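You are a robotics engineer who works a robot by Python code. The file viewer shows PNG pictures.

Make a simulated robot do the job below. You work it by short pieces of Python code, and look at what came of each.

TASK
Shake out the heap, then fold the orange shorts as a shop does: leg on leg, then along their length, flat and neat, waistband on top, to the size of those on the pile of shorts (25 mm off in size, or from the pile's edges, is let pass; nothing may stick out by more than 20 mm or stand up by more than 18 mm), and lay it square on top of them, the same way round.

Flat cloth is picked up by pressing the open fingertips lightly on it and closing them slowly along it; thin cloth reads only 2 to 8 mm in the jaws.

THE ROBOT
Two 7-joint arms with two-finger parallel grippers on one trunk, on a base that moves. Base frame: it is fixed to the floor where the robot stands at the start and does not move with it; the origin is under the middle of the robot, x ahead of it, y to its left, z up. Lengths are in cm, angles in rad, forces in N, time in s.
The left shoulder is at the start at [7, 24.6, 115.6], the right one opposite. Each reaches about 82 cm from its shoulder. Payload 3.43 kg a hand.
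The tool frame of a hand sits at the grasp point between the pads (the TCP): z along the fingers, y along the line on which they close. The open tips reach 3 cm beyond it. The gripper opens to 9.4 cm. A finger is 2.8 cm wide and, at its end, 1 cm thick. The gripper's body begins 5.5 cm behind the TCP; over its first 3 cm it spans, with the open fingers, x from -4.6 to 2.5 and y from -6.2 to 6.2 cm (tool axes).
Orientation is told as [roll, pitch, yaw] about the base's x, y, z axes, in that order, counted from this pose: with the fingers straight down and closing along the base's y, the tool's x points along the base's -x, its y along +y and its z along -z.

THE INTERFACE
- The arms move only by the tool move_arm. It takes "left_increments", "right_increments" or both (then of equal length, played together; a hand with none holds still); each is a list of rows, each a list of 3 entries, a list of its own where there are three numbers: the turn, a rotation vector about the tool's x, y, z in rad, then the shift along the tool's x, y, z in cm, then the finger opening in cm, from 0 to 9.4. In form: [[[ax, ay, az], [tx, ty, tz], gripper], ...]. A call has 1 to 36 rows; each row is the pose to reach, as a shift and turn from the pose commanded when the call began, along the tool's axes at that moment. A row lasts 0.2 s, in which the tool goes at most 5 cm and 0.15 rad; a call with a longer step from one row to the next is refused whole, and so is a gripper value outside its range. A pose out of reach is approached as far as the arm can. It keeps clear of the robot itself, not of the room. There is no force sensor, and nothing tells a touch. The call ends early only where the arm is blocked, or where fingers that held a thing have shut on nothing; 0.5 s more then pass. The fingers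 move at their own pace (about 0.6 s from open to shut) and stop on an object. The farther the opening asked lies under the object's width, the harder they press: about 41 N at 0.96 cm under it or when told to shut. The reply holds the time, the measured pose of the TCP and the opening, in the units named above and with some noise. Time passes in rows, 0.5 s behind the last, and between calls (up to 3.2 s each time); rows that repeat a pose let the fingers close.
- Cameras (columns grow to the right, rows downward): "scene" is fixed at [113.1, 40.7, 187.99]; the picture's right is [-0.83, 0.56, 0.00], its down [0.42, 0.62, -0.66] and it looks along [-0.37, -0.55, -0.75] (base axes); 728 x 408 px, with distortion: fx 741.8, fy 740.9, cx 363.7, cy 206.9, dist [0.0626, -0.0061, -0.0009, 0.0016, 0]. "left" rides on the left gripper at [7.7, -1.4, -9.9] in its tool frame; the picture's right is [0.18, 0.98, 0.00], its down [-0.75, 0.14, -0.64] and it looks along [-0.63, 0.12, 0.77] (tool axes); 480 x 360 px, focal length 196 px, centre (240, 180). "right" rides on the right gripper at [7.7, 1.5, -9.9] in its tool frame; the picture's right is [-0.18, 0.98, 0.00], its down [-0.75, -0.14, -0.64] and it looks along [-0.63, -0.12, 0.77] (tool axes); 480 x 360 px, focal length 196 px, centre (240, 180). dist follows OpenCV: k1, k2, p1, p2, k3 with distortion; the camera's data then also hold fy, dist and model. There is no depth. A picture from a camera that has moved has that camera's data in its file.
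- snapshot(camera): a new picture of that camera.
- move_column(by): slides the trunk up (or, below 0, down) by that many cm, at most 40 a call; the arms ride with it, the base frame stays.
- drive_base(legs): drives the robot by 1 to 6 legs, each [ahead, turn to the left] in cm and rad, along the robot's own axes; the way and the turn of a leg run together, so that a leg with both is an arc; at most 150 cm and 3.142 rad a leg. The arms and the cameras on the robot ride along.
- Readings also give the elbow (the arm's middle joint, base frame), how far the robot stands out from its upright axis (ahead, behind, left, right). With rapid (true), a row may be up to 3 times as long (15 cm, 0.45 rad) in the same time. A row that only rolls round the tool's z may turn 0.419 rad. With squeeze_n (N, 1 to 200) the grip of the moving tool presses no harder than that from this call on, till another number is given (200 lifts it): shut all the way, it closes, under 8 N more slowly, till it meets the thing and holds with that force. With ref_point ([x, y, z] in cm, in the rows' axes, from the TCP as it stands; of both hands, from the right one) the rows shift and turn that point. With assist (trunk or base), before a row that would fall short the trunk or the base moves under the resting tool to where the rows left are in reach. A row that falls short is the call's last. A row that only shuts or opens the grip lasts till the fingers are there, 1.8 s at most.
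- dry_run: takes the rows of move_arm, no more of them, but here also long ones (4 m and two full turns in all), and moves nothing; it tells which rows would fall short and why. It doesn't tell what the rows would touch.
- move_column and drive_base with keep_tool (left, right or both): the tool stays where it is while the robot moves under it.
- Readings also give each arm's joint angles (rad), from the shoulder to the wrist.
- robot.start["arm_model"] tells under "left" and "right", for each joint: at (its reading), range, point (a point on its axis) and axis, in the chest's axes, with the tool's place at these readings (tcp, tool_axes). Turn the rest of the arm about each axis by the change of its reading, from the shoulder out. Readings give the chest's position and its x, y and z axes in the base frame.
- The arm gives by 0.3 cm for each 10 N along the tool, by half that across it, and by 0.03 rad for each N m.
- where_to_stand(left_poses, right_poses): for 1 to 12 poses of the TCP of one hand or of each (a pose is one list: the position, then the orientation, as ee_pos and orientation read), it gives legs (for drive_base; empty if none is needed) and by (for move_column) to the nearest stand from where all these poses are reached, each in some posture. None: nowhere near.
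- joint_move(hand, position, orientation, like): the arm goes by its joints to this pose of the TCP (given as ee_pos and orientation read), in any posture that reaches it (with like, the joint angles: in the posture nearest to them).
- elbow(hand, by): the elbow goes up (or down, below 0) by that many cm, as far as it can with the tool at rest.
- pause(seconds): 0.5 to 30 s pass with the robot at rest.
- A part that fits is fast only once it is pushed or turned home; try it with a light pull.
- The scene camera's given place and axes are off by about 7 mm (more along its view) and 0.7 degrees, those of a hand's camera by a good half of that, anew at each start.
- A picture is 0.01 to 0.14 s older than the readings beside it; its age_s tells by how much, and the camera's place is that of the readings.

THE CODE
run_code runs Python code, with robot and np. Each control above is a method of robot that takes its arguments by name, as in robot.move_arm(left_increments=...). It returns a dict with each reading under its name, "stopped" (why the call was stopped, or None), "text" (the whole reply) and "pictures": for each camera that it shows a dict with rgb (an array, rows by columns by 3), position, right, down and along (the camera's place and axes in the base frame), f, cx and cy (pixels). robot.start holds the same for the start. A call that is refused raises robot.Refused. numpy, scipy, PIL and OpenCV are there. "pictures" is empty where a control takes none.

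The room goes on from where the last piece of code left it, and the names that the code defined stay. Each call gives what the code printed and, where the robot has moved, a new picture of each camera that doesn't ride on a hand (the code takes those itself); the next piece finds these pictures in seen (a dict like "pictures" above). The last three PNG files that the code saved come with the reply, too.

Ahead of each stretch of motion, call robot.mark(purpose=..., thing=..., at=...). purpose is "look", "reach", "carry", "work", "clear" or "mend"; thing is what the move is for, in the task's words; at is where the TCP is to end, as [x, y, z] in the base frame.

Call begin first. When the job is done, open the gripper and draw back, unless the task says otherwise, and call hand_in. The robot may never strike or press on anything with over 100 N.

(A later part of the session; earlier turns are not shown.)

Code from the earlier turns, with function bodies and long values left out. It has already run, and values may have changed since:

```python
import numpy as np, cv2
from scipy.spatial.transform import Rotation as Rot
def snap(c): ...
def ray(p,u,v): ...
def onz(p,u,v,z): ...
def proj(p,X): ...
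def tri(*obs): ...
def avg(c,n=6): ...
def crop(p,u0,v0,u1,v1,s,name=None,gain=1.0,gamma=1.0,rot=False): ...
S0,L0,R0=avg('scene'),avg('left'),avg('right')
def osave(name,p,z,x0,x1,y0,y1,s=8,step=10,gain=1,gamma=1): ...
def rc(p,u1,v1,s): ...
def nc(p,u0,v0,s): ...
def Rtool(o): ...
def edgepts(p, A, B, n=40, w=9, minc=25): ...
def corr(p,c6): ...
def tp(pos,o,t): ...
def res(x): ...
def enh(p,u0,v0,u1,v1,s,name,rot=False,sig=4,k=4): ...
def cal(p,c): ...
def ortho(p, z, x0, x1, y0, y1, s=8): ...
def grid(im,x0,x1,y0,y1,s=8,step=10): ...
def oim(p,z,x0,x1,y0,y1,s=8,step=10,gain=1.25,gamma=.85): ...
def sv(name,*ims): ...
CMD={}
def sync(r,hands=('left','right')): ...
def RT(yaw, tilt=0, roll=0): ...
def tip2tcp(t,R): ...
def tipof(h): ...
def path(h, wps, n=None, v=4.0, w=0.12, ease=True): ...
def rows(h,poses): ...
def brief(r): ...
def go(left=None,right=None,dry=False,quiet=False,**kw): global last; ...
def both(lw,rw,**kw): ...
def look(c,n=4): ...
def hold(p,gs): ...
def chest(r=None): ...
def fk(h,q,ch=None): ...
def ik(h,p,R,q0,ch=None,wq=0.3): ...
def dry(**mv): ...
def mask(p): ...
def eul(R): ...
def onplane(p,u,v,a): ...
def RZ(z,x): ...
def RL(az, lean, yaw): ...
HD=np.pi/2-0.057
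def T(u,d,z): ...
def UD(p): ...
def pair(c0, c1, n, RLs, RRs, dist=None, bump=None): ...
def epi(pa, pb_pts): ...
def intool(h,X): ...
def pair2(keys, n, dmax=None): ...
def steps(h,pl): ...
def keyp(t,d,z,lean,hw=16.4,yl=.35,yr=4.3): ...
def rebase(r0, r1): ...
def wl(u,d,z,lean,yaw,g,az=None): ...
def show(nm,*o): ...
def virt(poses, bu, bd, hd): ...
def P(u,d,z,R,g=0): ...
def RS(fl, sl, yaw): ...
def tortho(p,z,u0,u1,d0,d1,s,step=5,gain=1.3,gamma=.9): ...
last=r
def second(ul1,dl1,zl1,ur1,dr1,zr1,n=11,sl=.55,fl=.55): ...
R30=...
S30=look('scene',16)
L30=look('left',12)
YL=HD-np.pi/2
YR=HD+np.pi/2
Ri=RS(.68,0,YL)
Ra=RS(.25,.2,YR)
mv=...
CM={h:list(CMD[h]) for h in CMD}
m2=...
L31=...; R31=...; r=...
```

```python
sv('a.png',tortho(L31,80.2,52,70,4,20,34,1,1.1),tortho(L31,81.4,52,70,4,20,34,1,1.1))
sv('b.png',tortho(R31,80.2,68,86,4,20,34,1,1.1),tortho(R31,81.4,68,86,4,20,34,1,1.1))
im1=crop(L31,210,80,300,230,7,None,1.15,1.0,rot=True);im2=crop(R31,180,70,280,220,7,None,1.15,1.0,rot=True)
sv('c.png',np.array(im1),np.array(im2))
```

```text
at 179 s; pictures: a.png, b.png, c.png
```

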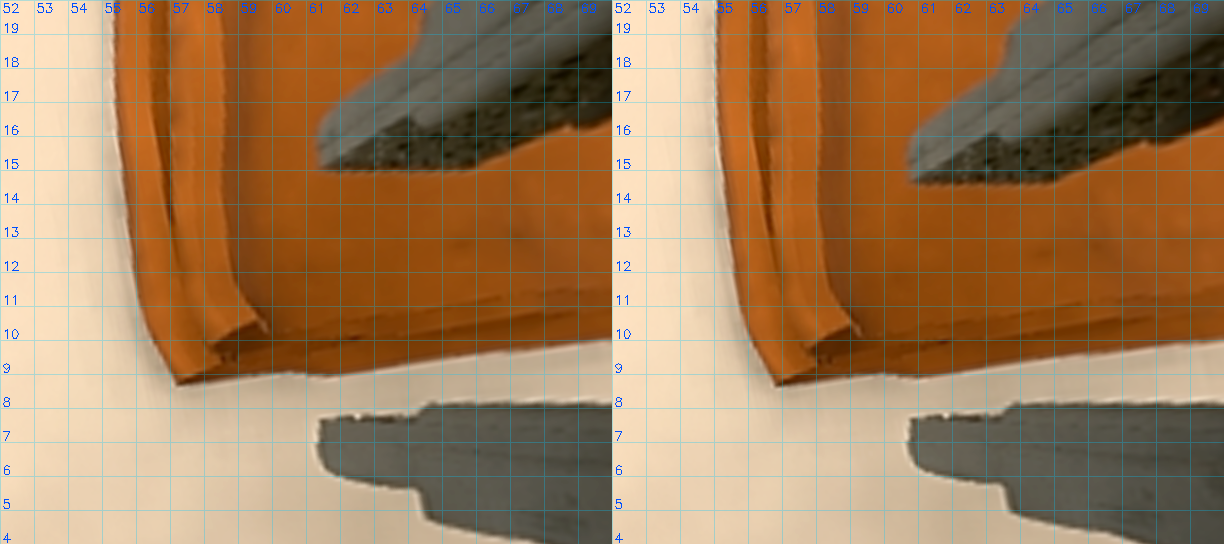

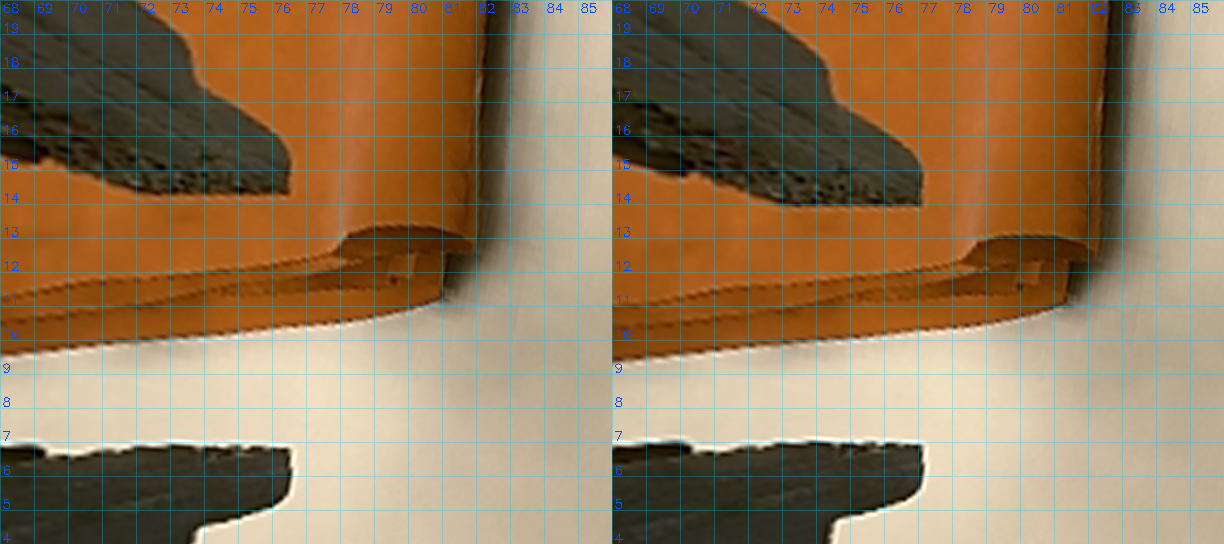

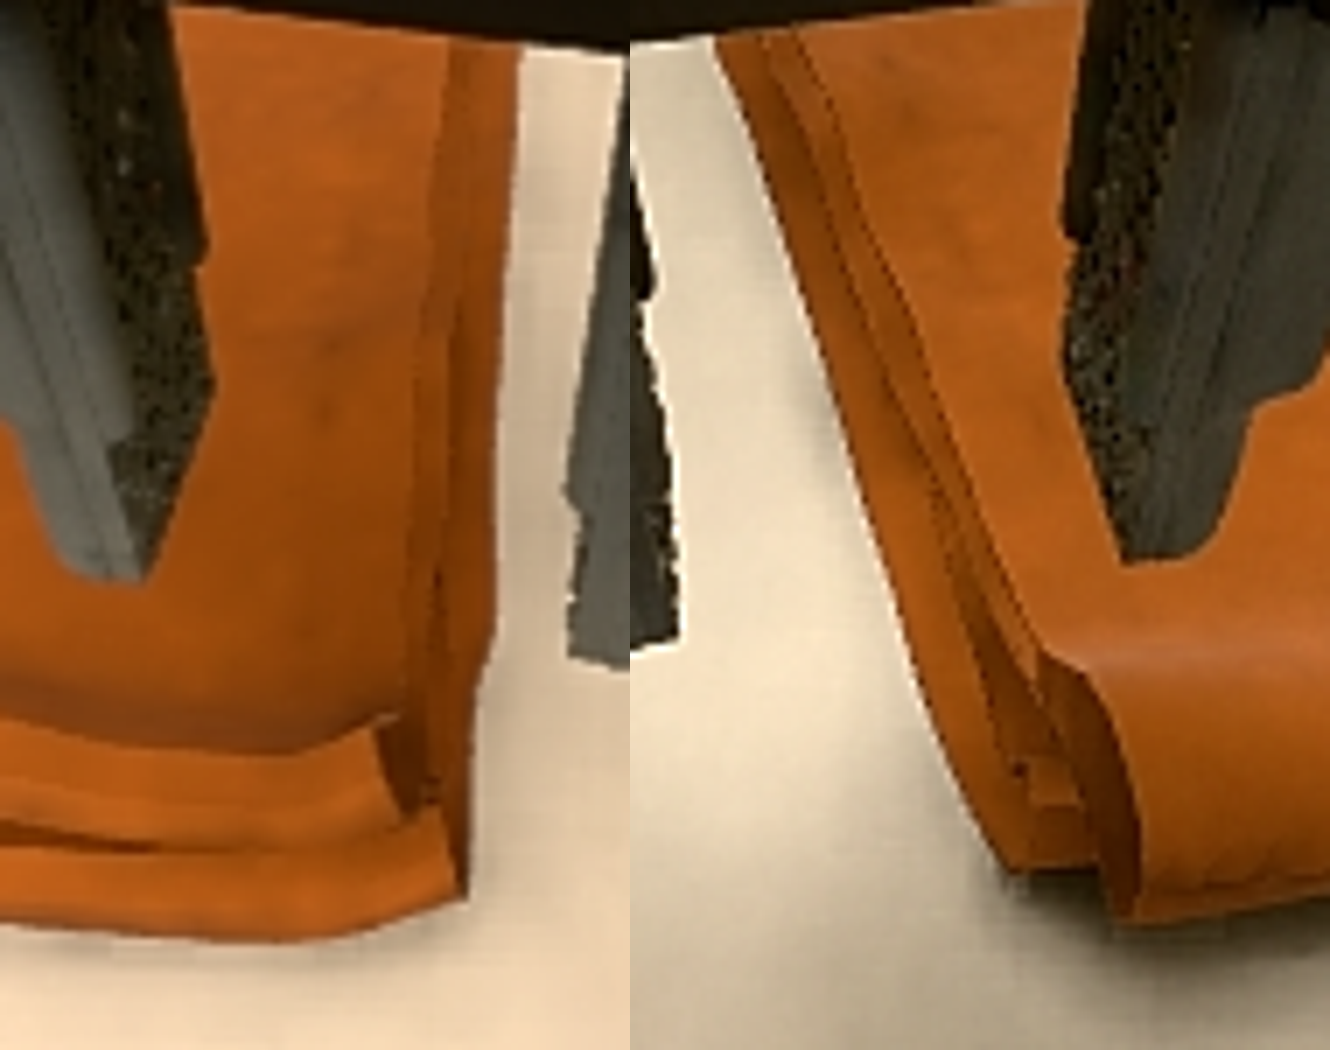

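```python
AZ=HD+0.085
def RA(lean,yaw,az=None,sl=0):
    az=AZ if az is None else az
    return Rot.from_rotvec(sl*np.array([np.cos(az),np.sin(az),0])).as_matrix()@RL(az,lean,yaw)
YL=AZ-np.pi/2;YR=AZ+np.pi/2
def pinch(u,din,g,yaw,z=80.25,dh=.62):
    lean=min(np.arcsin(dh/(g+1)),.2);k=max(g,1.1)/2
    return P(u+.085*k,din-k,z,RA(lean,yaw),g)
mv=both([(T(60.4,11.1,84.5),RA(.09,YL),5.6),(T(60.44,11.1,80.25),RA(.094,YL),5.6)],[(T(77.5,12.8,84.5),RA(.09,YR),5.8),(T(77.55,12.8,80.25),RA(.091,YR),5.8)],v=2.4)
for g in (5.6,4.9,4.2,3.5,2.8,2.1,1.4,.7,0,0,0):
    mv['left'].append(pinch(60.2,13.9,g,YL));mv['right'].append(pinch(77.3,15.7,g+(.2 if g>3 else 0),YR))
if dry(**mv):
    r=go(**mv)
    R32=look('right',3);L32=look('left',3)
    sv('a.png',np.array(crop(L32,150,50,330,230,5,None,1.2,.9,rot=True)),np.array(crop(R32,150,50,330,230,5,None,1.2,.9,rot=True)))
```

```text
every row is in reach
t=188.1 stopped=None
 left: tip [ 61.12 -47.23  80.66] err [ 0.13 -0.02  0.41] rot 0.007 grip 0.65 q [1.553, 1.421, 1.059, 2.435, -1.806, -1.363, 0.012] elbow [34.7, -68.4, 114.2]
 right: tip [ 78.2  -46.51  80.39] err [ 0.03 -0.11  0.14] rot 0.003 grip 0.86 q [1.918, -0.213, 0.939, 1.766, -1.269, -1.04, 0.595] elbow [103.9, -49.1, 123.6]
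 left joints allow a turn about the tool's z of: [2.967, -2.967]
 right joints allow a turn about the tool's z of: [1.571, -3.665] 
 base [87.46, -82.93, 1.564] chest z 115.79
at 188 s; pictures: scene, a.png
```

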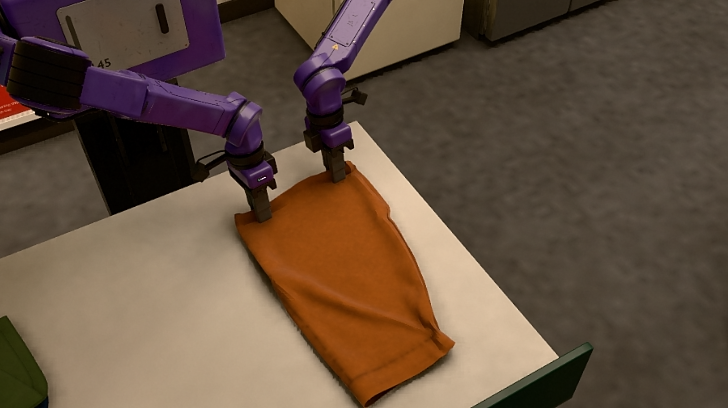

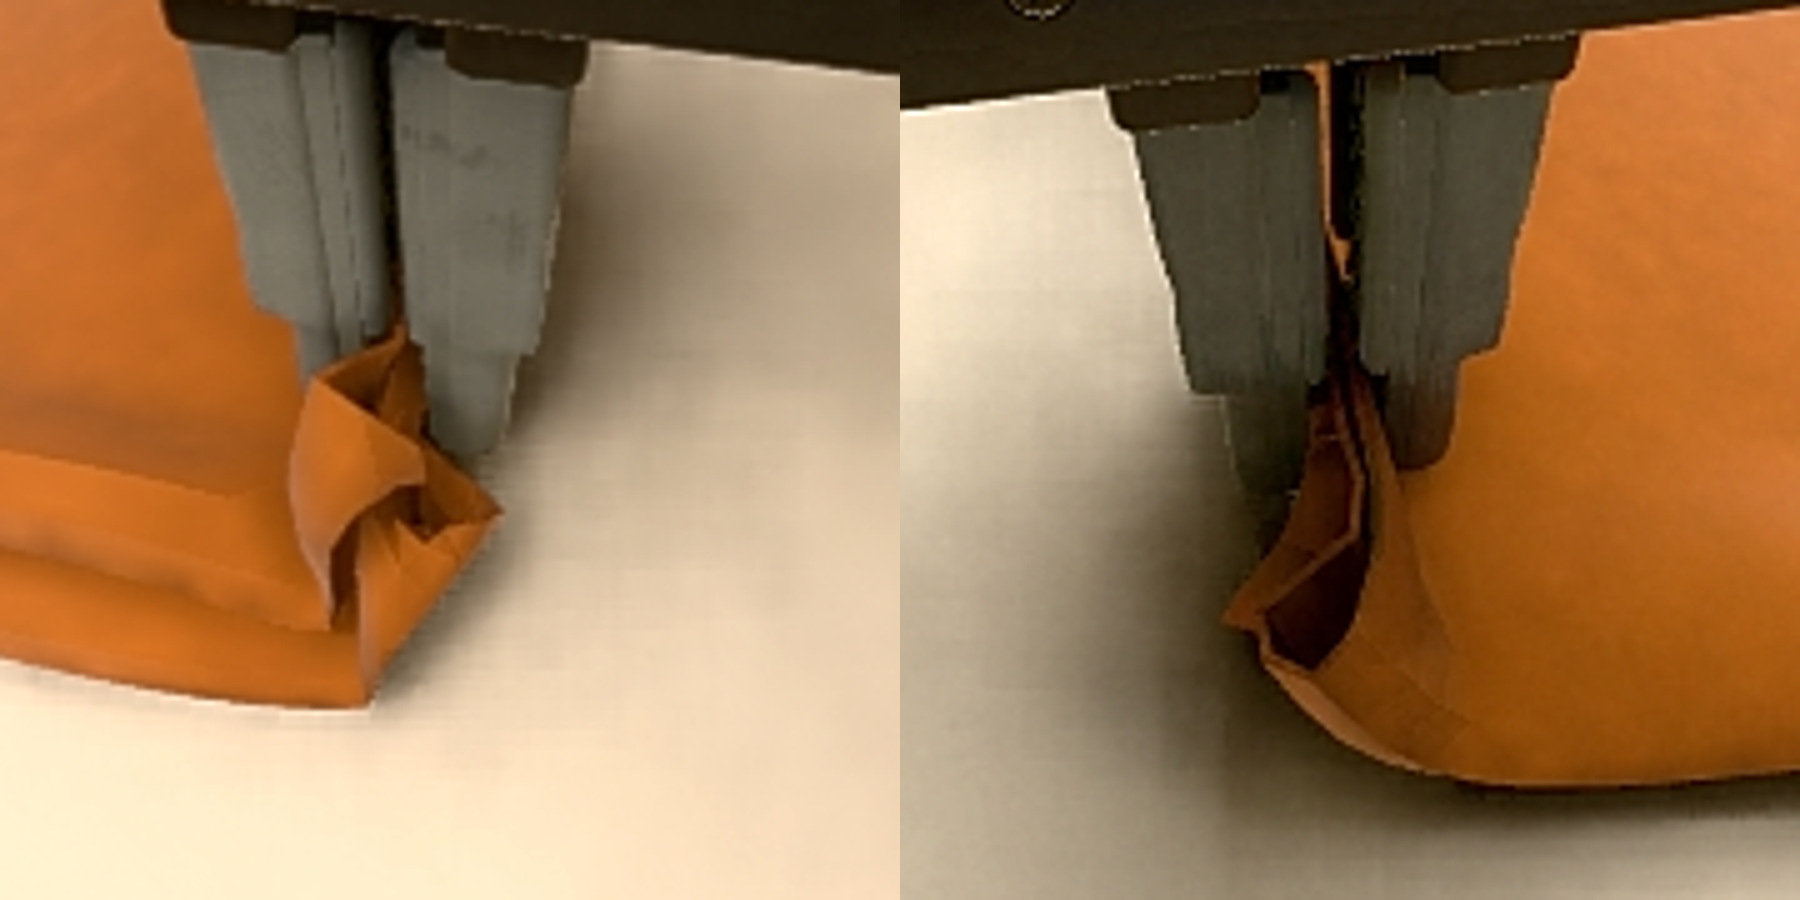

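```python
r=robot.snapshot(camera='scene');print(r['text'])
print(UD(tipof('left')),UD(tipof('right')),last['left_grip_width'],last['right_grip_width'])
Sc=cal(S0,'scene')
for z in (20,25,30,35): print(z,onz(Sc,546,322,z).round(1),onz(Sc,553,308,z).round(1),onz(Sc,606,279,z).round(1),onz(Sc,648,283,z).round(1))
ea=np.array([-np.sin(.09),np.cos(.09)])
l0,r0_=UD(tipof('left')),UD(tipof('right'))
def foldpose(a,z,lean,sl=0):
    return P(*(l0[:2]+a*ea),z,RA(lean,YL),0),P(*(r0_[:2]+a*ea),z,RA(lean,YR,sl=sl),0)
seq=[(0.1,81.2,.2),(.5,83,.18),(1.5,85.3,.14),(3,87.6,.1),(5,89.8,.06),(7.3,91.6,.03),(9.7,92.9,0),(11.7,93.6,0),(12.7,93.8,0)]
ps=[foldpose(*s,sl=.1*i/8) for i,s in enumerate(seq)]
mv=dict(left=[p[0] for p in ps],right=[p[1] for p in ps])
print(steps('left',mv['left']),steps('right',mv['right']));dry(**mv)
```

```text
taken
[60.247 13.35  80.25 ] [77.347 15.15  80.25 ] 0.65 0.86
20 [ 13.7 -22.   20. ] [  9.1 -24.3  20. ] [ -9.6 -23.4  20. ] [-18.1 -16.3  20. ]
25 [ 16.6 -20.2  25. ] [ 12.2 -22.4  25. ] [ -5.9 -21.5  25. ] [-14.2 -14.6  25. ]
30 [ 19.6 -18.3  30. ] [ 15.3 -20.4  30. ] [ -2.3 -19.6  30. ] [-10.3 -12.9  30. ]
35 [ 22.5 -16.5  35. ] [ 18.4 -18.5  35. ] [  1.4 -17.7  35. ] [ -6.4 -11.2  35. ]
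(np.float64(3.06), 0.04) (np.float64(3.06), 0.042)
every row is in reach
at 188 s; pictures: scene
```

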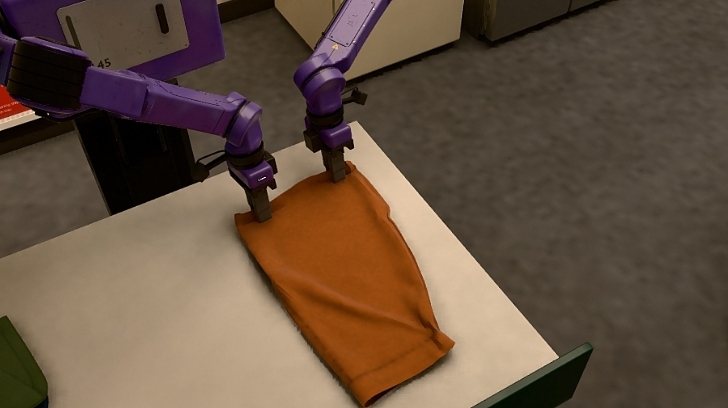

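```python
robot.mark(purpose='work',thing='orange shorts (fold along their length)',at=T(74.5,48,86).round(1).tolist())
r=go(**mv)
S33=look('scene',4);R33=look('right',3);L33=look('left',3)
crop(R33,0,0,480,360,2,'b.png',1.2,.9,rot=True);crop(L33,0,0,480,360,2,'c.png',1.2,.9,rot=True);crop(S33,200,110,480,408,3.3,'a.png',1.6,.9)
```

```text
t=190.5 stopped=None
 left: tip [ 60.63 -34.54  93.84] err [0.06 0.   0.04] rot 0.004 grip 0.65 q [1.782, 1.096, 1.328, 1.911, -0.935, -1.798, -0.169] elbow [38.5, -59.7, 118.4]
 right: tip [ 77.77 -33.73  93.77] err [ 0.03 -0.02 -0.04] rot 0.004 grip 0.47 q [1.88, -0.009, 1.19, 1.316, -0.71, -1.429, -0.005] elbow [109.3, -48.0, 123.5]
 left joints allow a turn about the tool's z of: [2.967, -4.712]
 right joints allow a turn about the tool's z of: [2.967, -3.316] 
 base [87.46, -82.93, 1.564] chest z 115.78
at 190 s; pictures: scene, b.png, c.png, a.png
```

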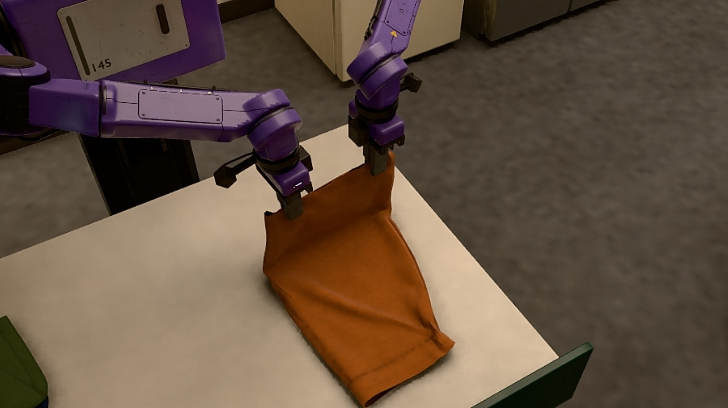

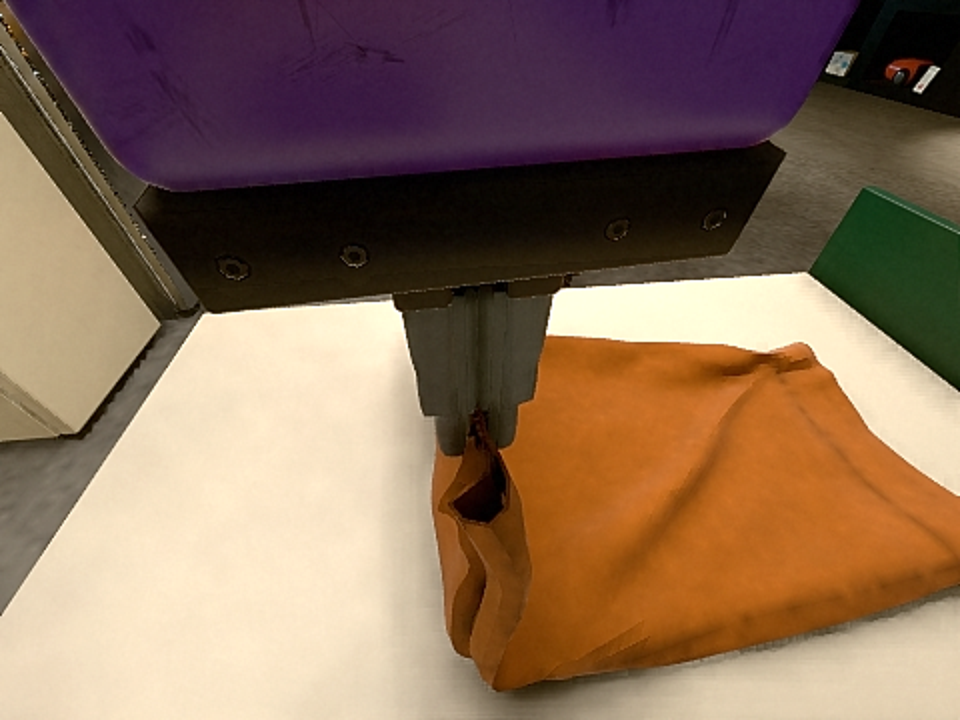

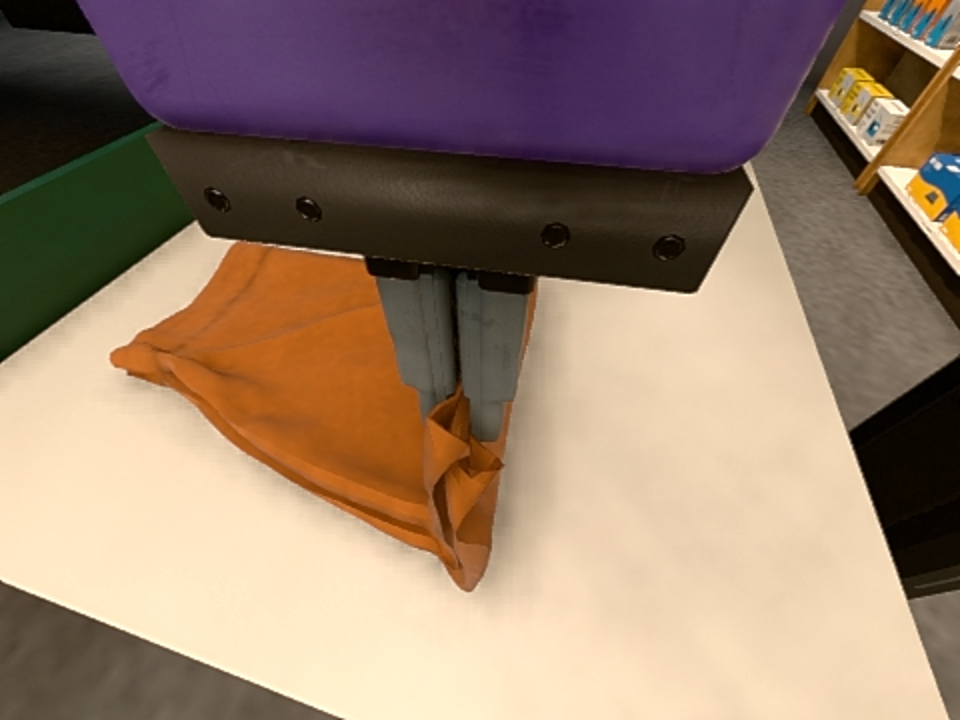

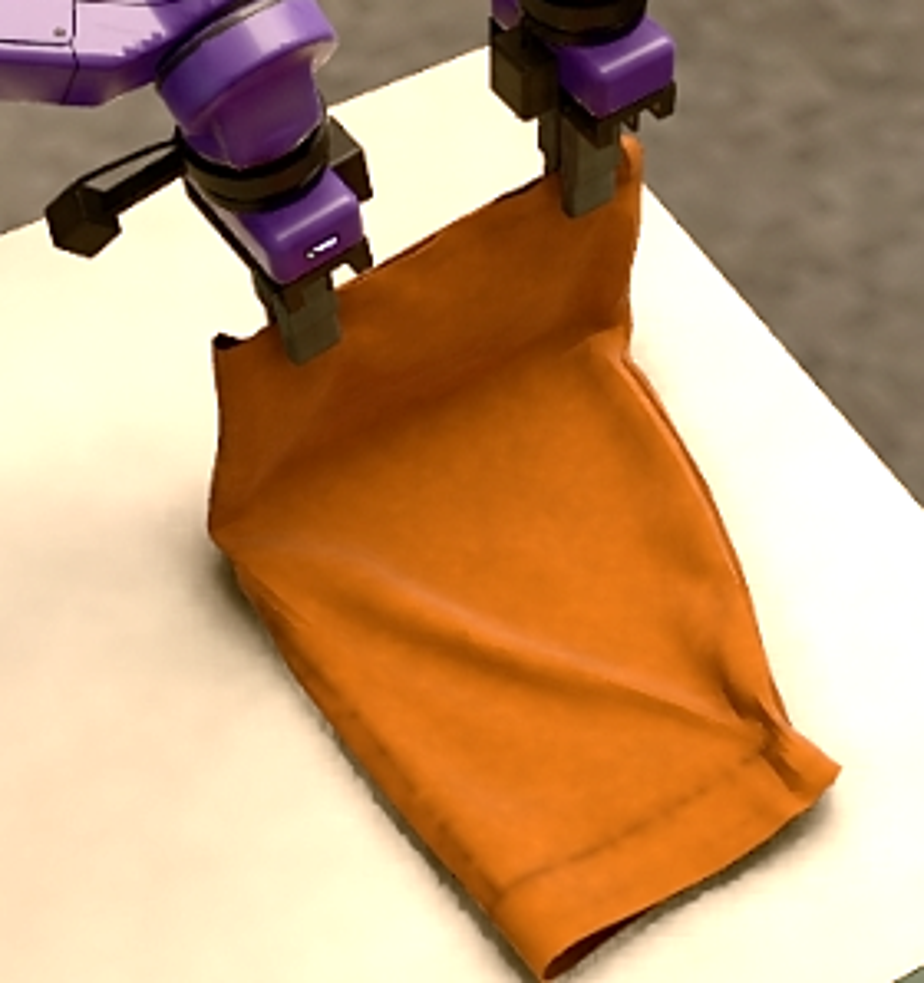

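```python
r0=last;r=robot.drive_base(legs=[[7,0]]);last=r;rebase(r0,r);brief(r)
l1_,r1_=UD(tipof('left')),UD(tipof('right'));a1_=(l1_[:2]-l0[:2])@ea;print(l1_,r1_,a1_,UD(list(r['robot x, y, heading'])))
seq=[(a1_+1.5,93.5,0),(a1_+4,92.4,0),(a1_+6.6,90.7,.03),(a1_+9,88.8,.06),(30.7,86.8,.1),(31.8,85.4,.12),(32.2,84.8,.12)]
ps=[foldpose(*s,sl=.1+.17*(i+1)/7) for i,s in enumerate(seq)]
mv=dict(left=[p[0] for p in ps],right=[p[1] for p in ps])
print(steps('left',mv['left']),steps('right',mv['right']))
if not r['stopped'] and dry(**mv):
    r=go(**mv)
    S34=look('scene',6);R34=look('right',3);L34=look('left',3)
    crop(R34,0,0,480,360,2,'b.png',1.2,.9,rot=True);crop(L34,0,0,480,360,2,'c.png',1.2,.9,rot=True);sv('a.png',tortho(S34,81.5,48,100,15,65,18))
```

```text
t=192.3 stopped=None
 left: tip [ 60.67 -27.74  93.92] err [0.06 0.   0.04] rot 0.005 grip 0.65 q [1.782, 1.098, 1.328, 1.913, -0.937, -1.796, -0.168] elbow [38.6, -52.7, 118.4]
 right: tip [ 77.82 -26.91  93.86] err [ 0.03 -0.02 -0.04] rot 0.006 grip 0.47 q [1.88, -0.009, 1.19, 1.318, -0.71, -1.428, -0.005] elbow [109.4, -41.0, 123.5] 
 base [87.27, -75.62, 1.562] chest z 115.79
[58.758 32.78  93.88 ] [75.867 34.601 93.9  ] 19.48510631477814 [ 88.104 -13.503   1.562]
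(np.float64(3.03), 0.04) (np.float64(3.04), 0.047)
every row is in reach
t=194.4 stopped=None
 left: tip [ 59.97 -14.91  84.71] err [ 0.04  0.13 -0.09] rot 0.007 grip 0.65 q [1.515, 0.805, 1.386, 1.388, -1.215, -1.477, -0.494] elbow [44.3, -46.2, 114.1]
 right: tip [ 76.99 -14.15  84.57] err [-0.1   0.08 -0.23] rot 0.006 grip 0.47 q [1.525, -0.171, 1.199, 0.684, -0.857, -1.215, -0.48] elbow [104.7, -40.8, 113.6]
 left joints allow a turn about the tool's z of: [2.443, -4.712]
 right joints allow a turn about the tool's z of: [3.665, -2.618] 
 base [87.27, -75.61, 1.562] chest z 115.92
at 194 s; pictures: scene, b.png, c.png, a.png
```

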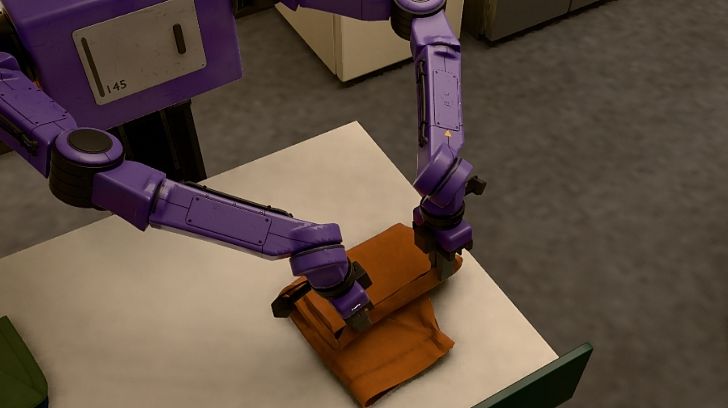

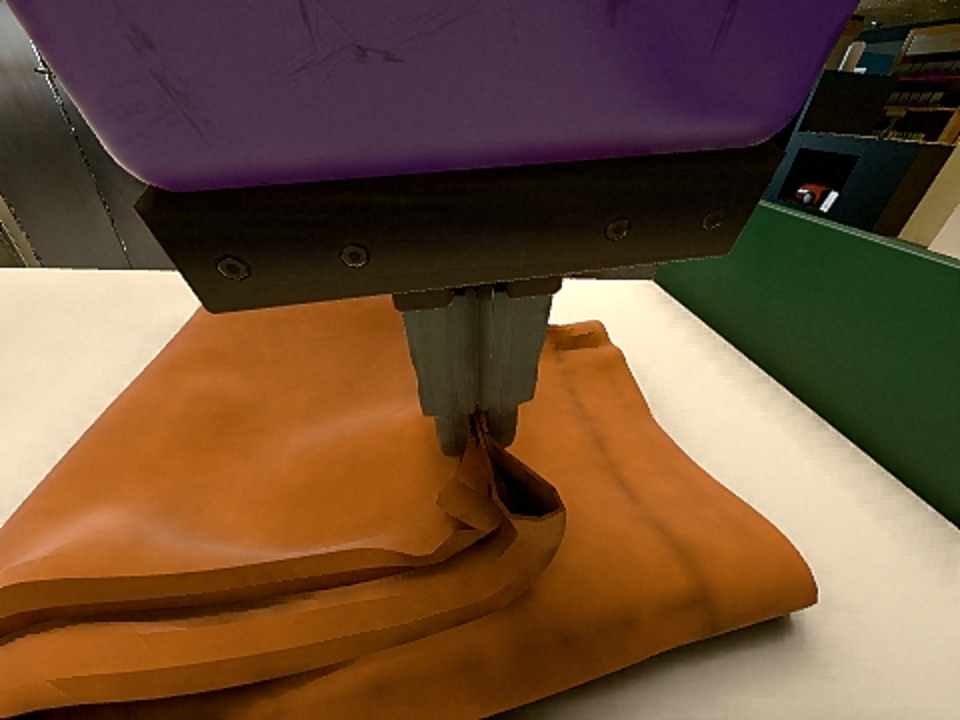

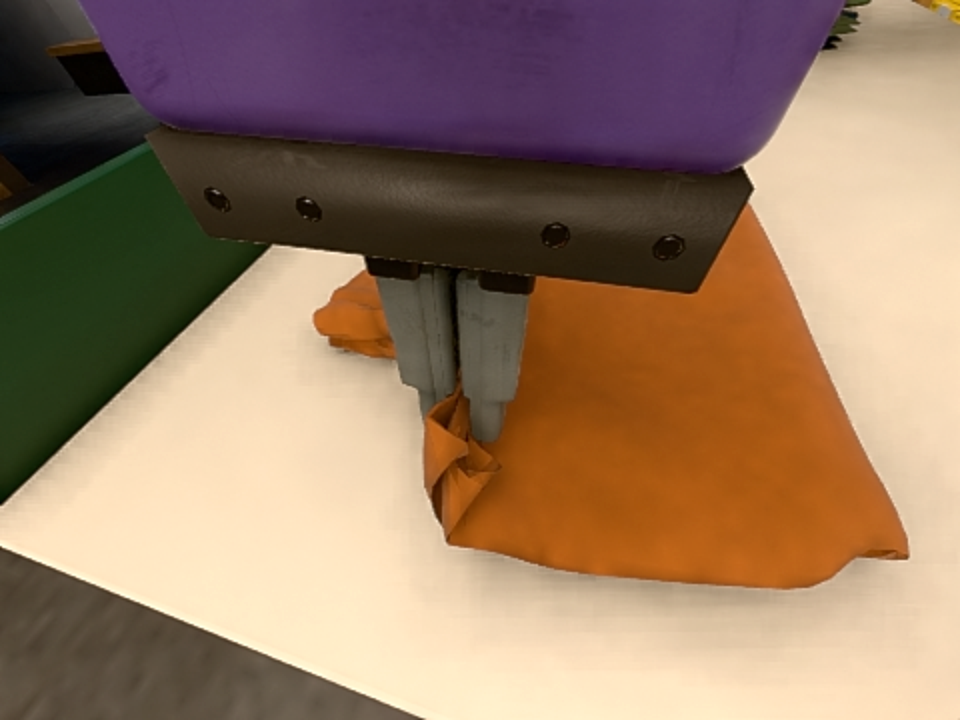

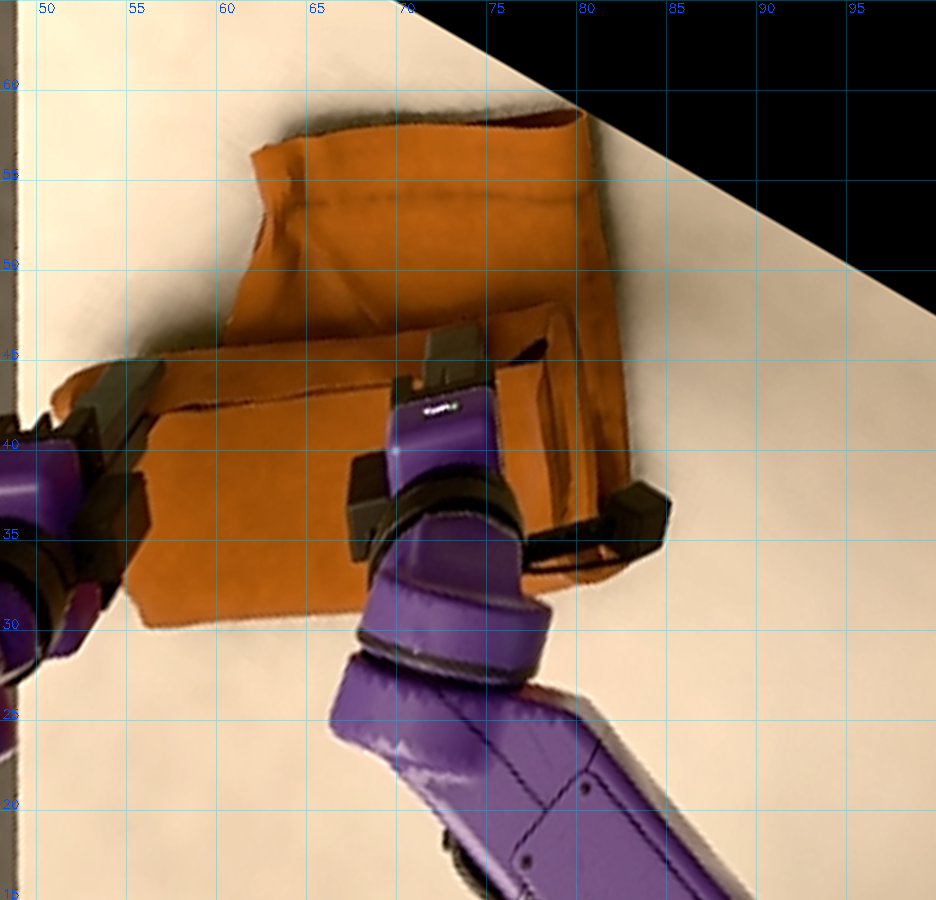

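```python
aL=rc(L34,480,360,2);aR=rc(R34,480,360,2)
def tq(p,u,d,z=81.5): return (p,*proj(p,T(u,d,z))[0])
show('nose left',aL(908,553),tq(S34,56,30.15))
show('waist right',aR(817,600),tq(S34,80.6,58.8))
for q in [(905,540),(850,410),(800,310),(752,208)]: print([UD(onz(*aL(*q),z)).round(1) for z in (81.3,82)])
for q in [(817,600),(800,555),(700,462),(655,420)]: print([UD(onz(*aR(*q),z)).round(1) for z in (81,82)])
sv('a.png',tortho(L34,81.3,48,88,24,62,22,2,1.1),tortho(R34,81.3,48,88,24,62,22,2,1.1))
```

```text
nose left [ 58.19 -29.56  82.4 ] [56.4 30.8 82.4] [0.04, 0.04]
waist right [83.71 -3.12 81.28] [80.4 58.7 81.3] [0.13, 0.13]
[array([57.4, 30. , 81.3]), array([57. , 30.5, 82. ])]
[array([62.9, 30.3, 81.3]), array([62.3, 30.8, 82. ])]
[array([69.3, 30.9, 81.3]), array([68.4, 31.4, 82. ])]
[array([80. , 31.8, 81.3]), array([78.7, 32.3, 82. ])]
[array([80.2, 59. , 81. ]), array([80.6, 58. , 82. ])]
[array([78.6, 59.7, 81. ]), array([79.1, 58.7, 82. ])]
[array([73.8, 58.5, 81. ]), array([74.7, 57.5, 82. ])]
[array([70.8, 57.7, 81. ]), array([71.9, 56.8, 82. ])]
at 194 s; pictures: a.png
```

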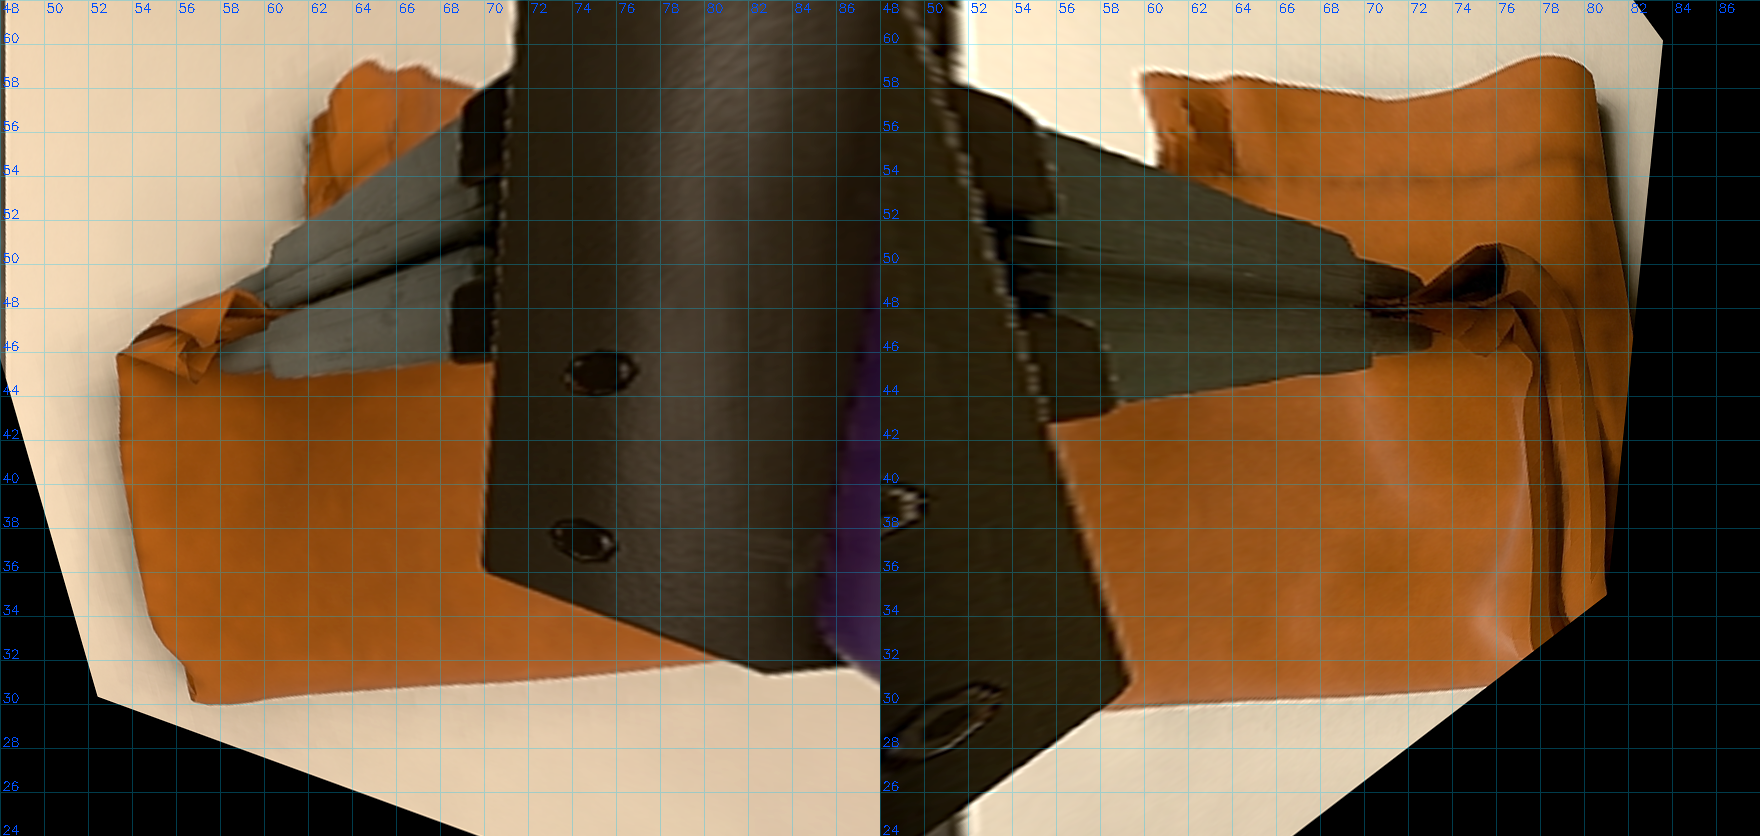

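```python
eb=np.array([ea[1],-ea[0]])
def fp(a,b,z,lean,g,sl=.27,lr=0):
    return P(*(l0[:2]+a*ea+b*eb),z,RA(lean,YL),g),P(*(r0_[:2]+a*ea+b*eb),z,RA(lean+lr,YR,sl=sl),g)
seq=[(32.4,-.35,84.2,.12,0,.28,.02),(32.5,-.7,83.6,.12,0,.3,.04),(32.5,-.7,83.6,.12,1.4,.3,.04),(32.5,-.7,83.7,.12,2.8,.3,.04),(33.3,-.7,83.7,.14,3,.3,.07),(35,-.7,83.6,.18,3,.3,.13),(37,-.7,83.6,.22,3,.32,.2),(39,-.6,83.8,.26,3,.34,.26),(40,-.5,85.3,.28,3,.34,.3),(39.5,-.3,88.5,.3,3,.34,.28)]
ps=[fp(*s) for s in seq];mv=dict(left=[p[0] for p in ps],right=[p[1] for p in ps])
CM={h:list(CMD[h]) for h in CMD}
for h in mv: CMD[h]=list(mv[h][-1])
m2=both([(T(58,42,93),RA(.35,YL),4),(T(60,27,91),RA(.45,YL),6)],[(T(76,42,93),RA(.5,YR,sl=.2),4),(T(79,28,91),RA(.5,YR,sl=.1),6)],v=4,w=.1)
CMD.update(CM)
for h in mv: mv[h]+=m2[h]
print(len(mv['left']),steps('left',mv['left']),steps('right',mv['right']))
if dry(**mv):
    robot.mark(purpose='clear',thing='orange shorts (let go of the hems)',at=mv['right'][-1][0].round(1).tolist())
    r=go(**mv)
    S35=look('scene',10);R35=look('right',4);L35=look('left',4)
    crop(R35,0,0,480,360,2,'b.png',1.2,.9,rot=True);crop(L35,0,0,480,360,2,'c.png',1.2,.9,rot=True);sv('a.png',tortho(S35,82,48,90,22,64,21),np.array(crop(S35,270,210,480,408,4.455,None,1.6,.95))[:882])
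```

```text
19 (np.float64(3.74), 0.04) (np.float64(3.8), 0.112)
every row is in reach
t=204.0 stopped=None
 left: tip [ 61.62 -33.38  90.96] err [ 0.1   0.21 -0.04] rot 0.005 grip 5.87 q [1.695, 1.443, 1.246, 2.485, -1.712, -1.478, 0.045] elbow [34.6, -61.7, 115.7]
 right: tip [ 80.56 -33.52  90.84] err [ 0.02  0.15 -0.16] rot 0.004 grip 6.12 q [2.327, -0.131, 0.915, 2.0, -1.454, -0.873, 0.782] elbow [106.2, -46.9, 134.0]
 left joints allow a turn about the tool's z of: [2.967, -2.967]
 right joints allow a turn about the tool's z of: [2.269, -3.665] 
 base [87.27, -75.61, 1.562] chest z 115.86
at 204 s; pictures: scene, b.png, c.png, a.png
```

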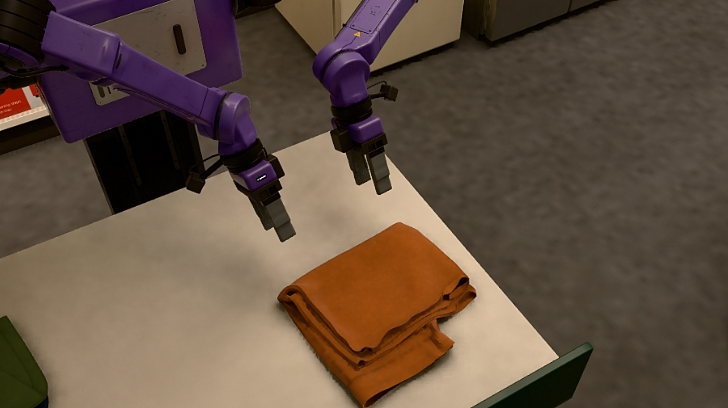

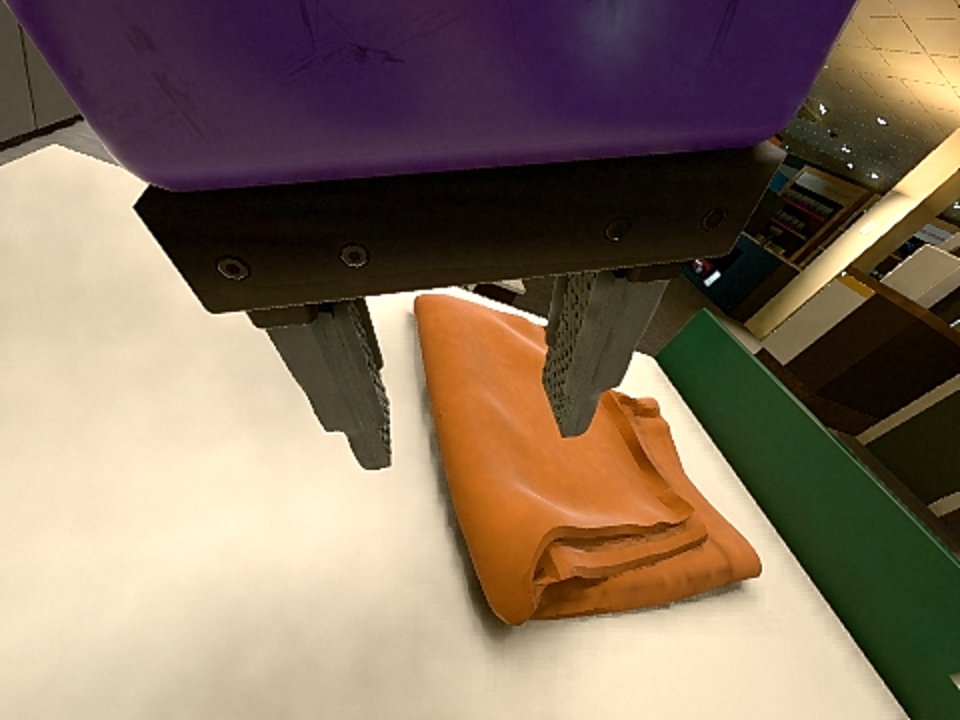

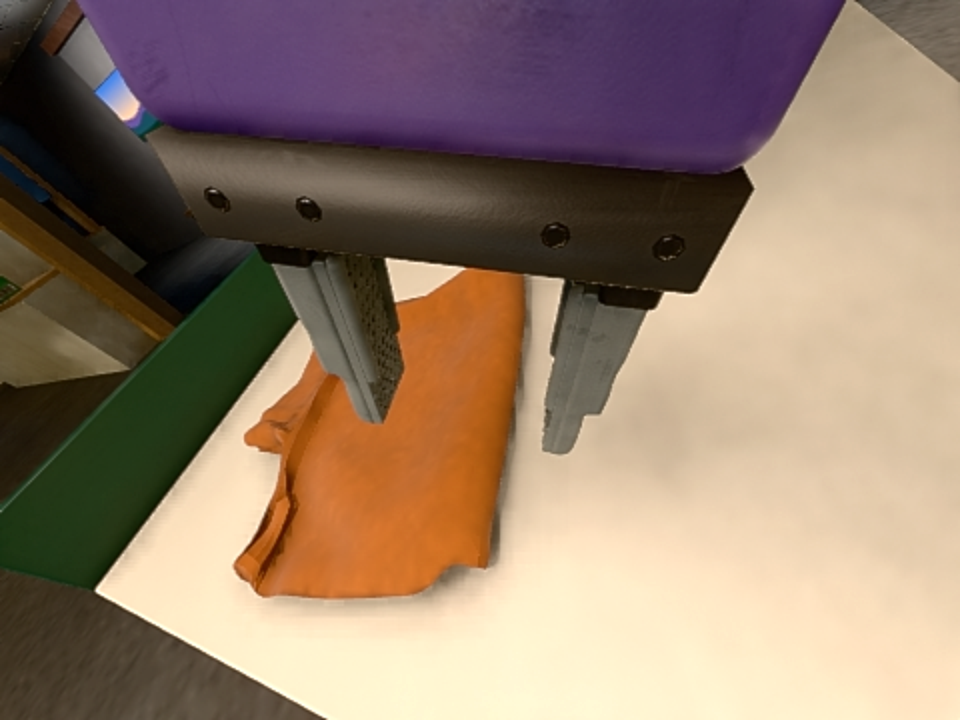

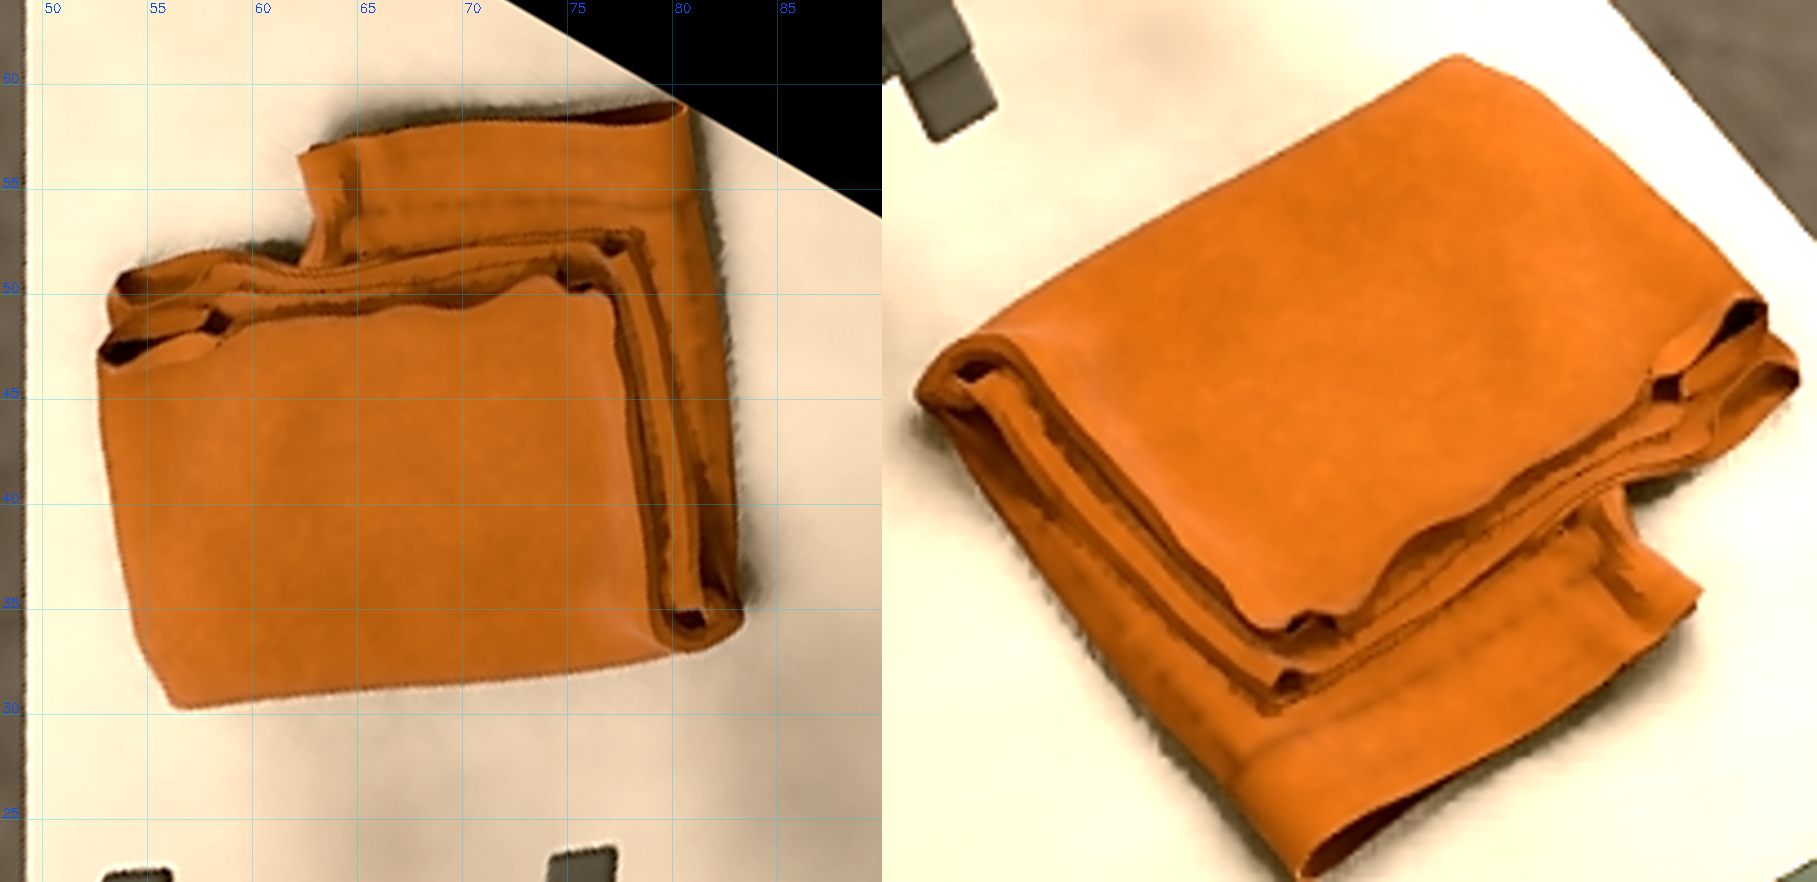

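```python
im1=crop(R35,85,35,290,225,5,None,1.15,1.0,rot=True);im2=crop(L35,205,50,370,240,5,None,1.15,1.0,rot=True)
sv('a.png',np.array(im1),np.array(im2))
aL=rc(L35,480,360,2);aR=rc(R35,480,360,2);b=nc(S35,270,210,4.455)
show('right nose top',aR(560,528),b(995-882,337))
show('right nose bottom',aR(515,626),b(920-882,398))
show('inner hem corner',aR(692,515),b(1272-882,628))
show('waist right',aR(760,573),b(1308-882,880))
show('left nose',aL(485,566),b(1455-882,55),aR(417,298))
show('left hem top',aL(262,596),b(1762-882,300))
show('left hem low',aL(235,568),b(1798-882,378))
show('waist left',aL(245,438),b(1702-882,592),aR(657,402))
sv('b.png',tortho(L35,81.5,48,88,24,62,22,2,1.1),tortho(R35,81.5,48,88,24,62,22,2,1.1))
```

```text
right nose top [ 82.2  -26.11  85.37] [80.2 35.6 85.4] [0.17, 0.17]
right nose bottom [ 85.15 -27.6   81.61] [83.3 34.3 81.6] [0.06, 0.06]
inner hem corner [ 79.85 -10.84  83.49] [77.  50.7 83.5] [0.03, 0.03]
waist right [83.51 -2.93 81.47] [80.2 58.9 81.5] [0.08, 0.08]
left nose [ 58.12 -30.33  81.71] [56.4 30.1 81.7] [0.1, 0.11, 0.02]
left hem top [ 54.75 -13.78  80.9 ] [52.1 46.4 80.9] [0.04, 0.04]
left hem low [56.03 -9.95 81.21] [53.2 50.3 81.2] [0.1, 0.1]
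waist left [66.09 -3.66 82.88] [62.9 57.1 82.9] [0.05, 0.22, 0.25]
at 204 s; pictures: a.png, b.png
```

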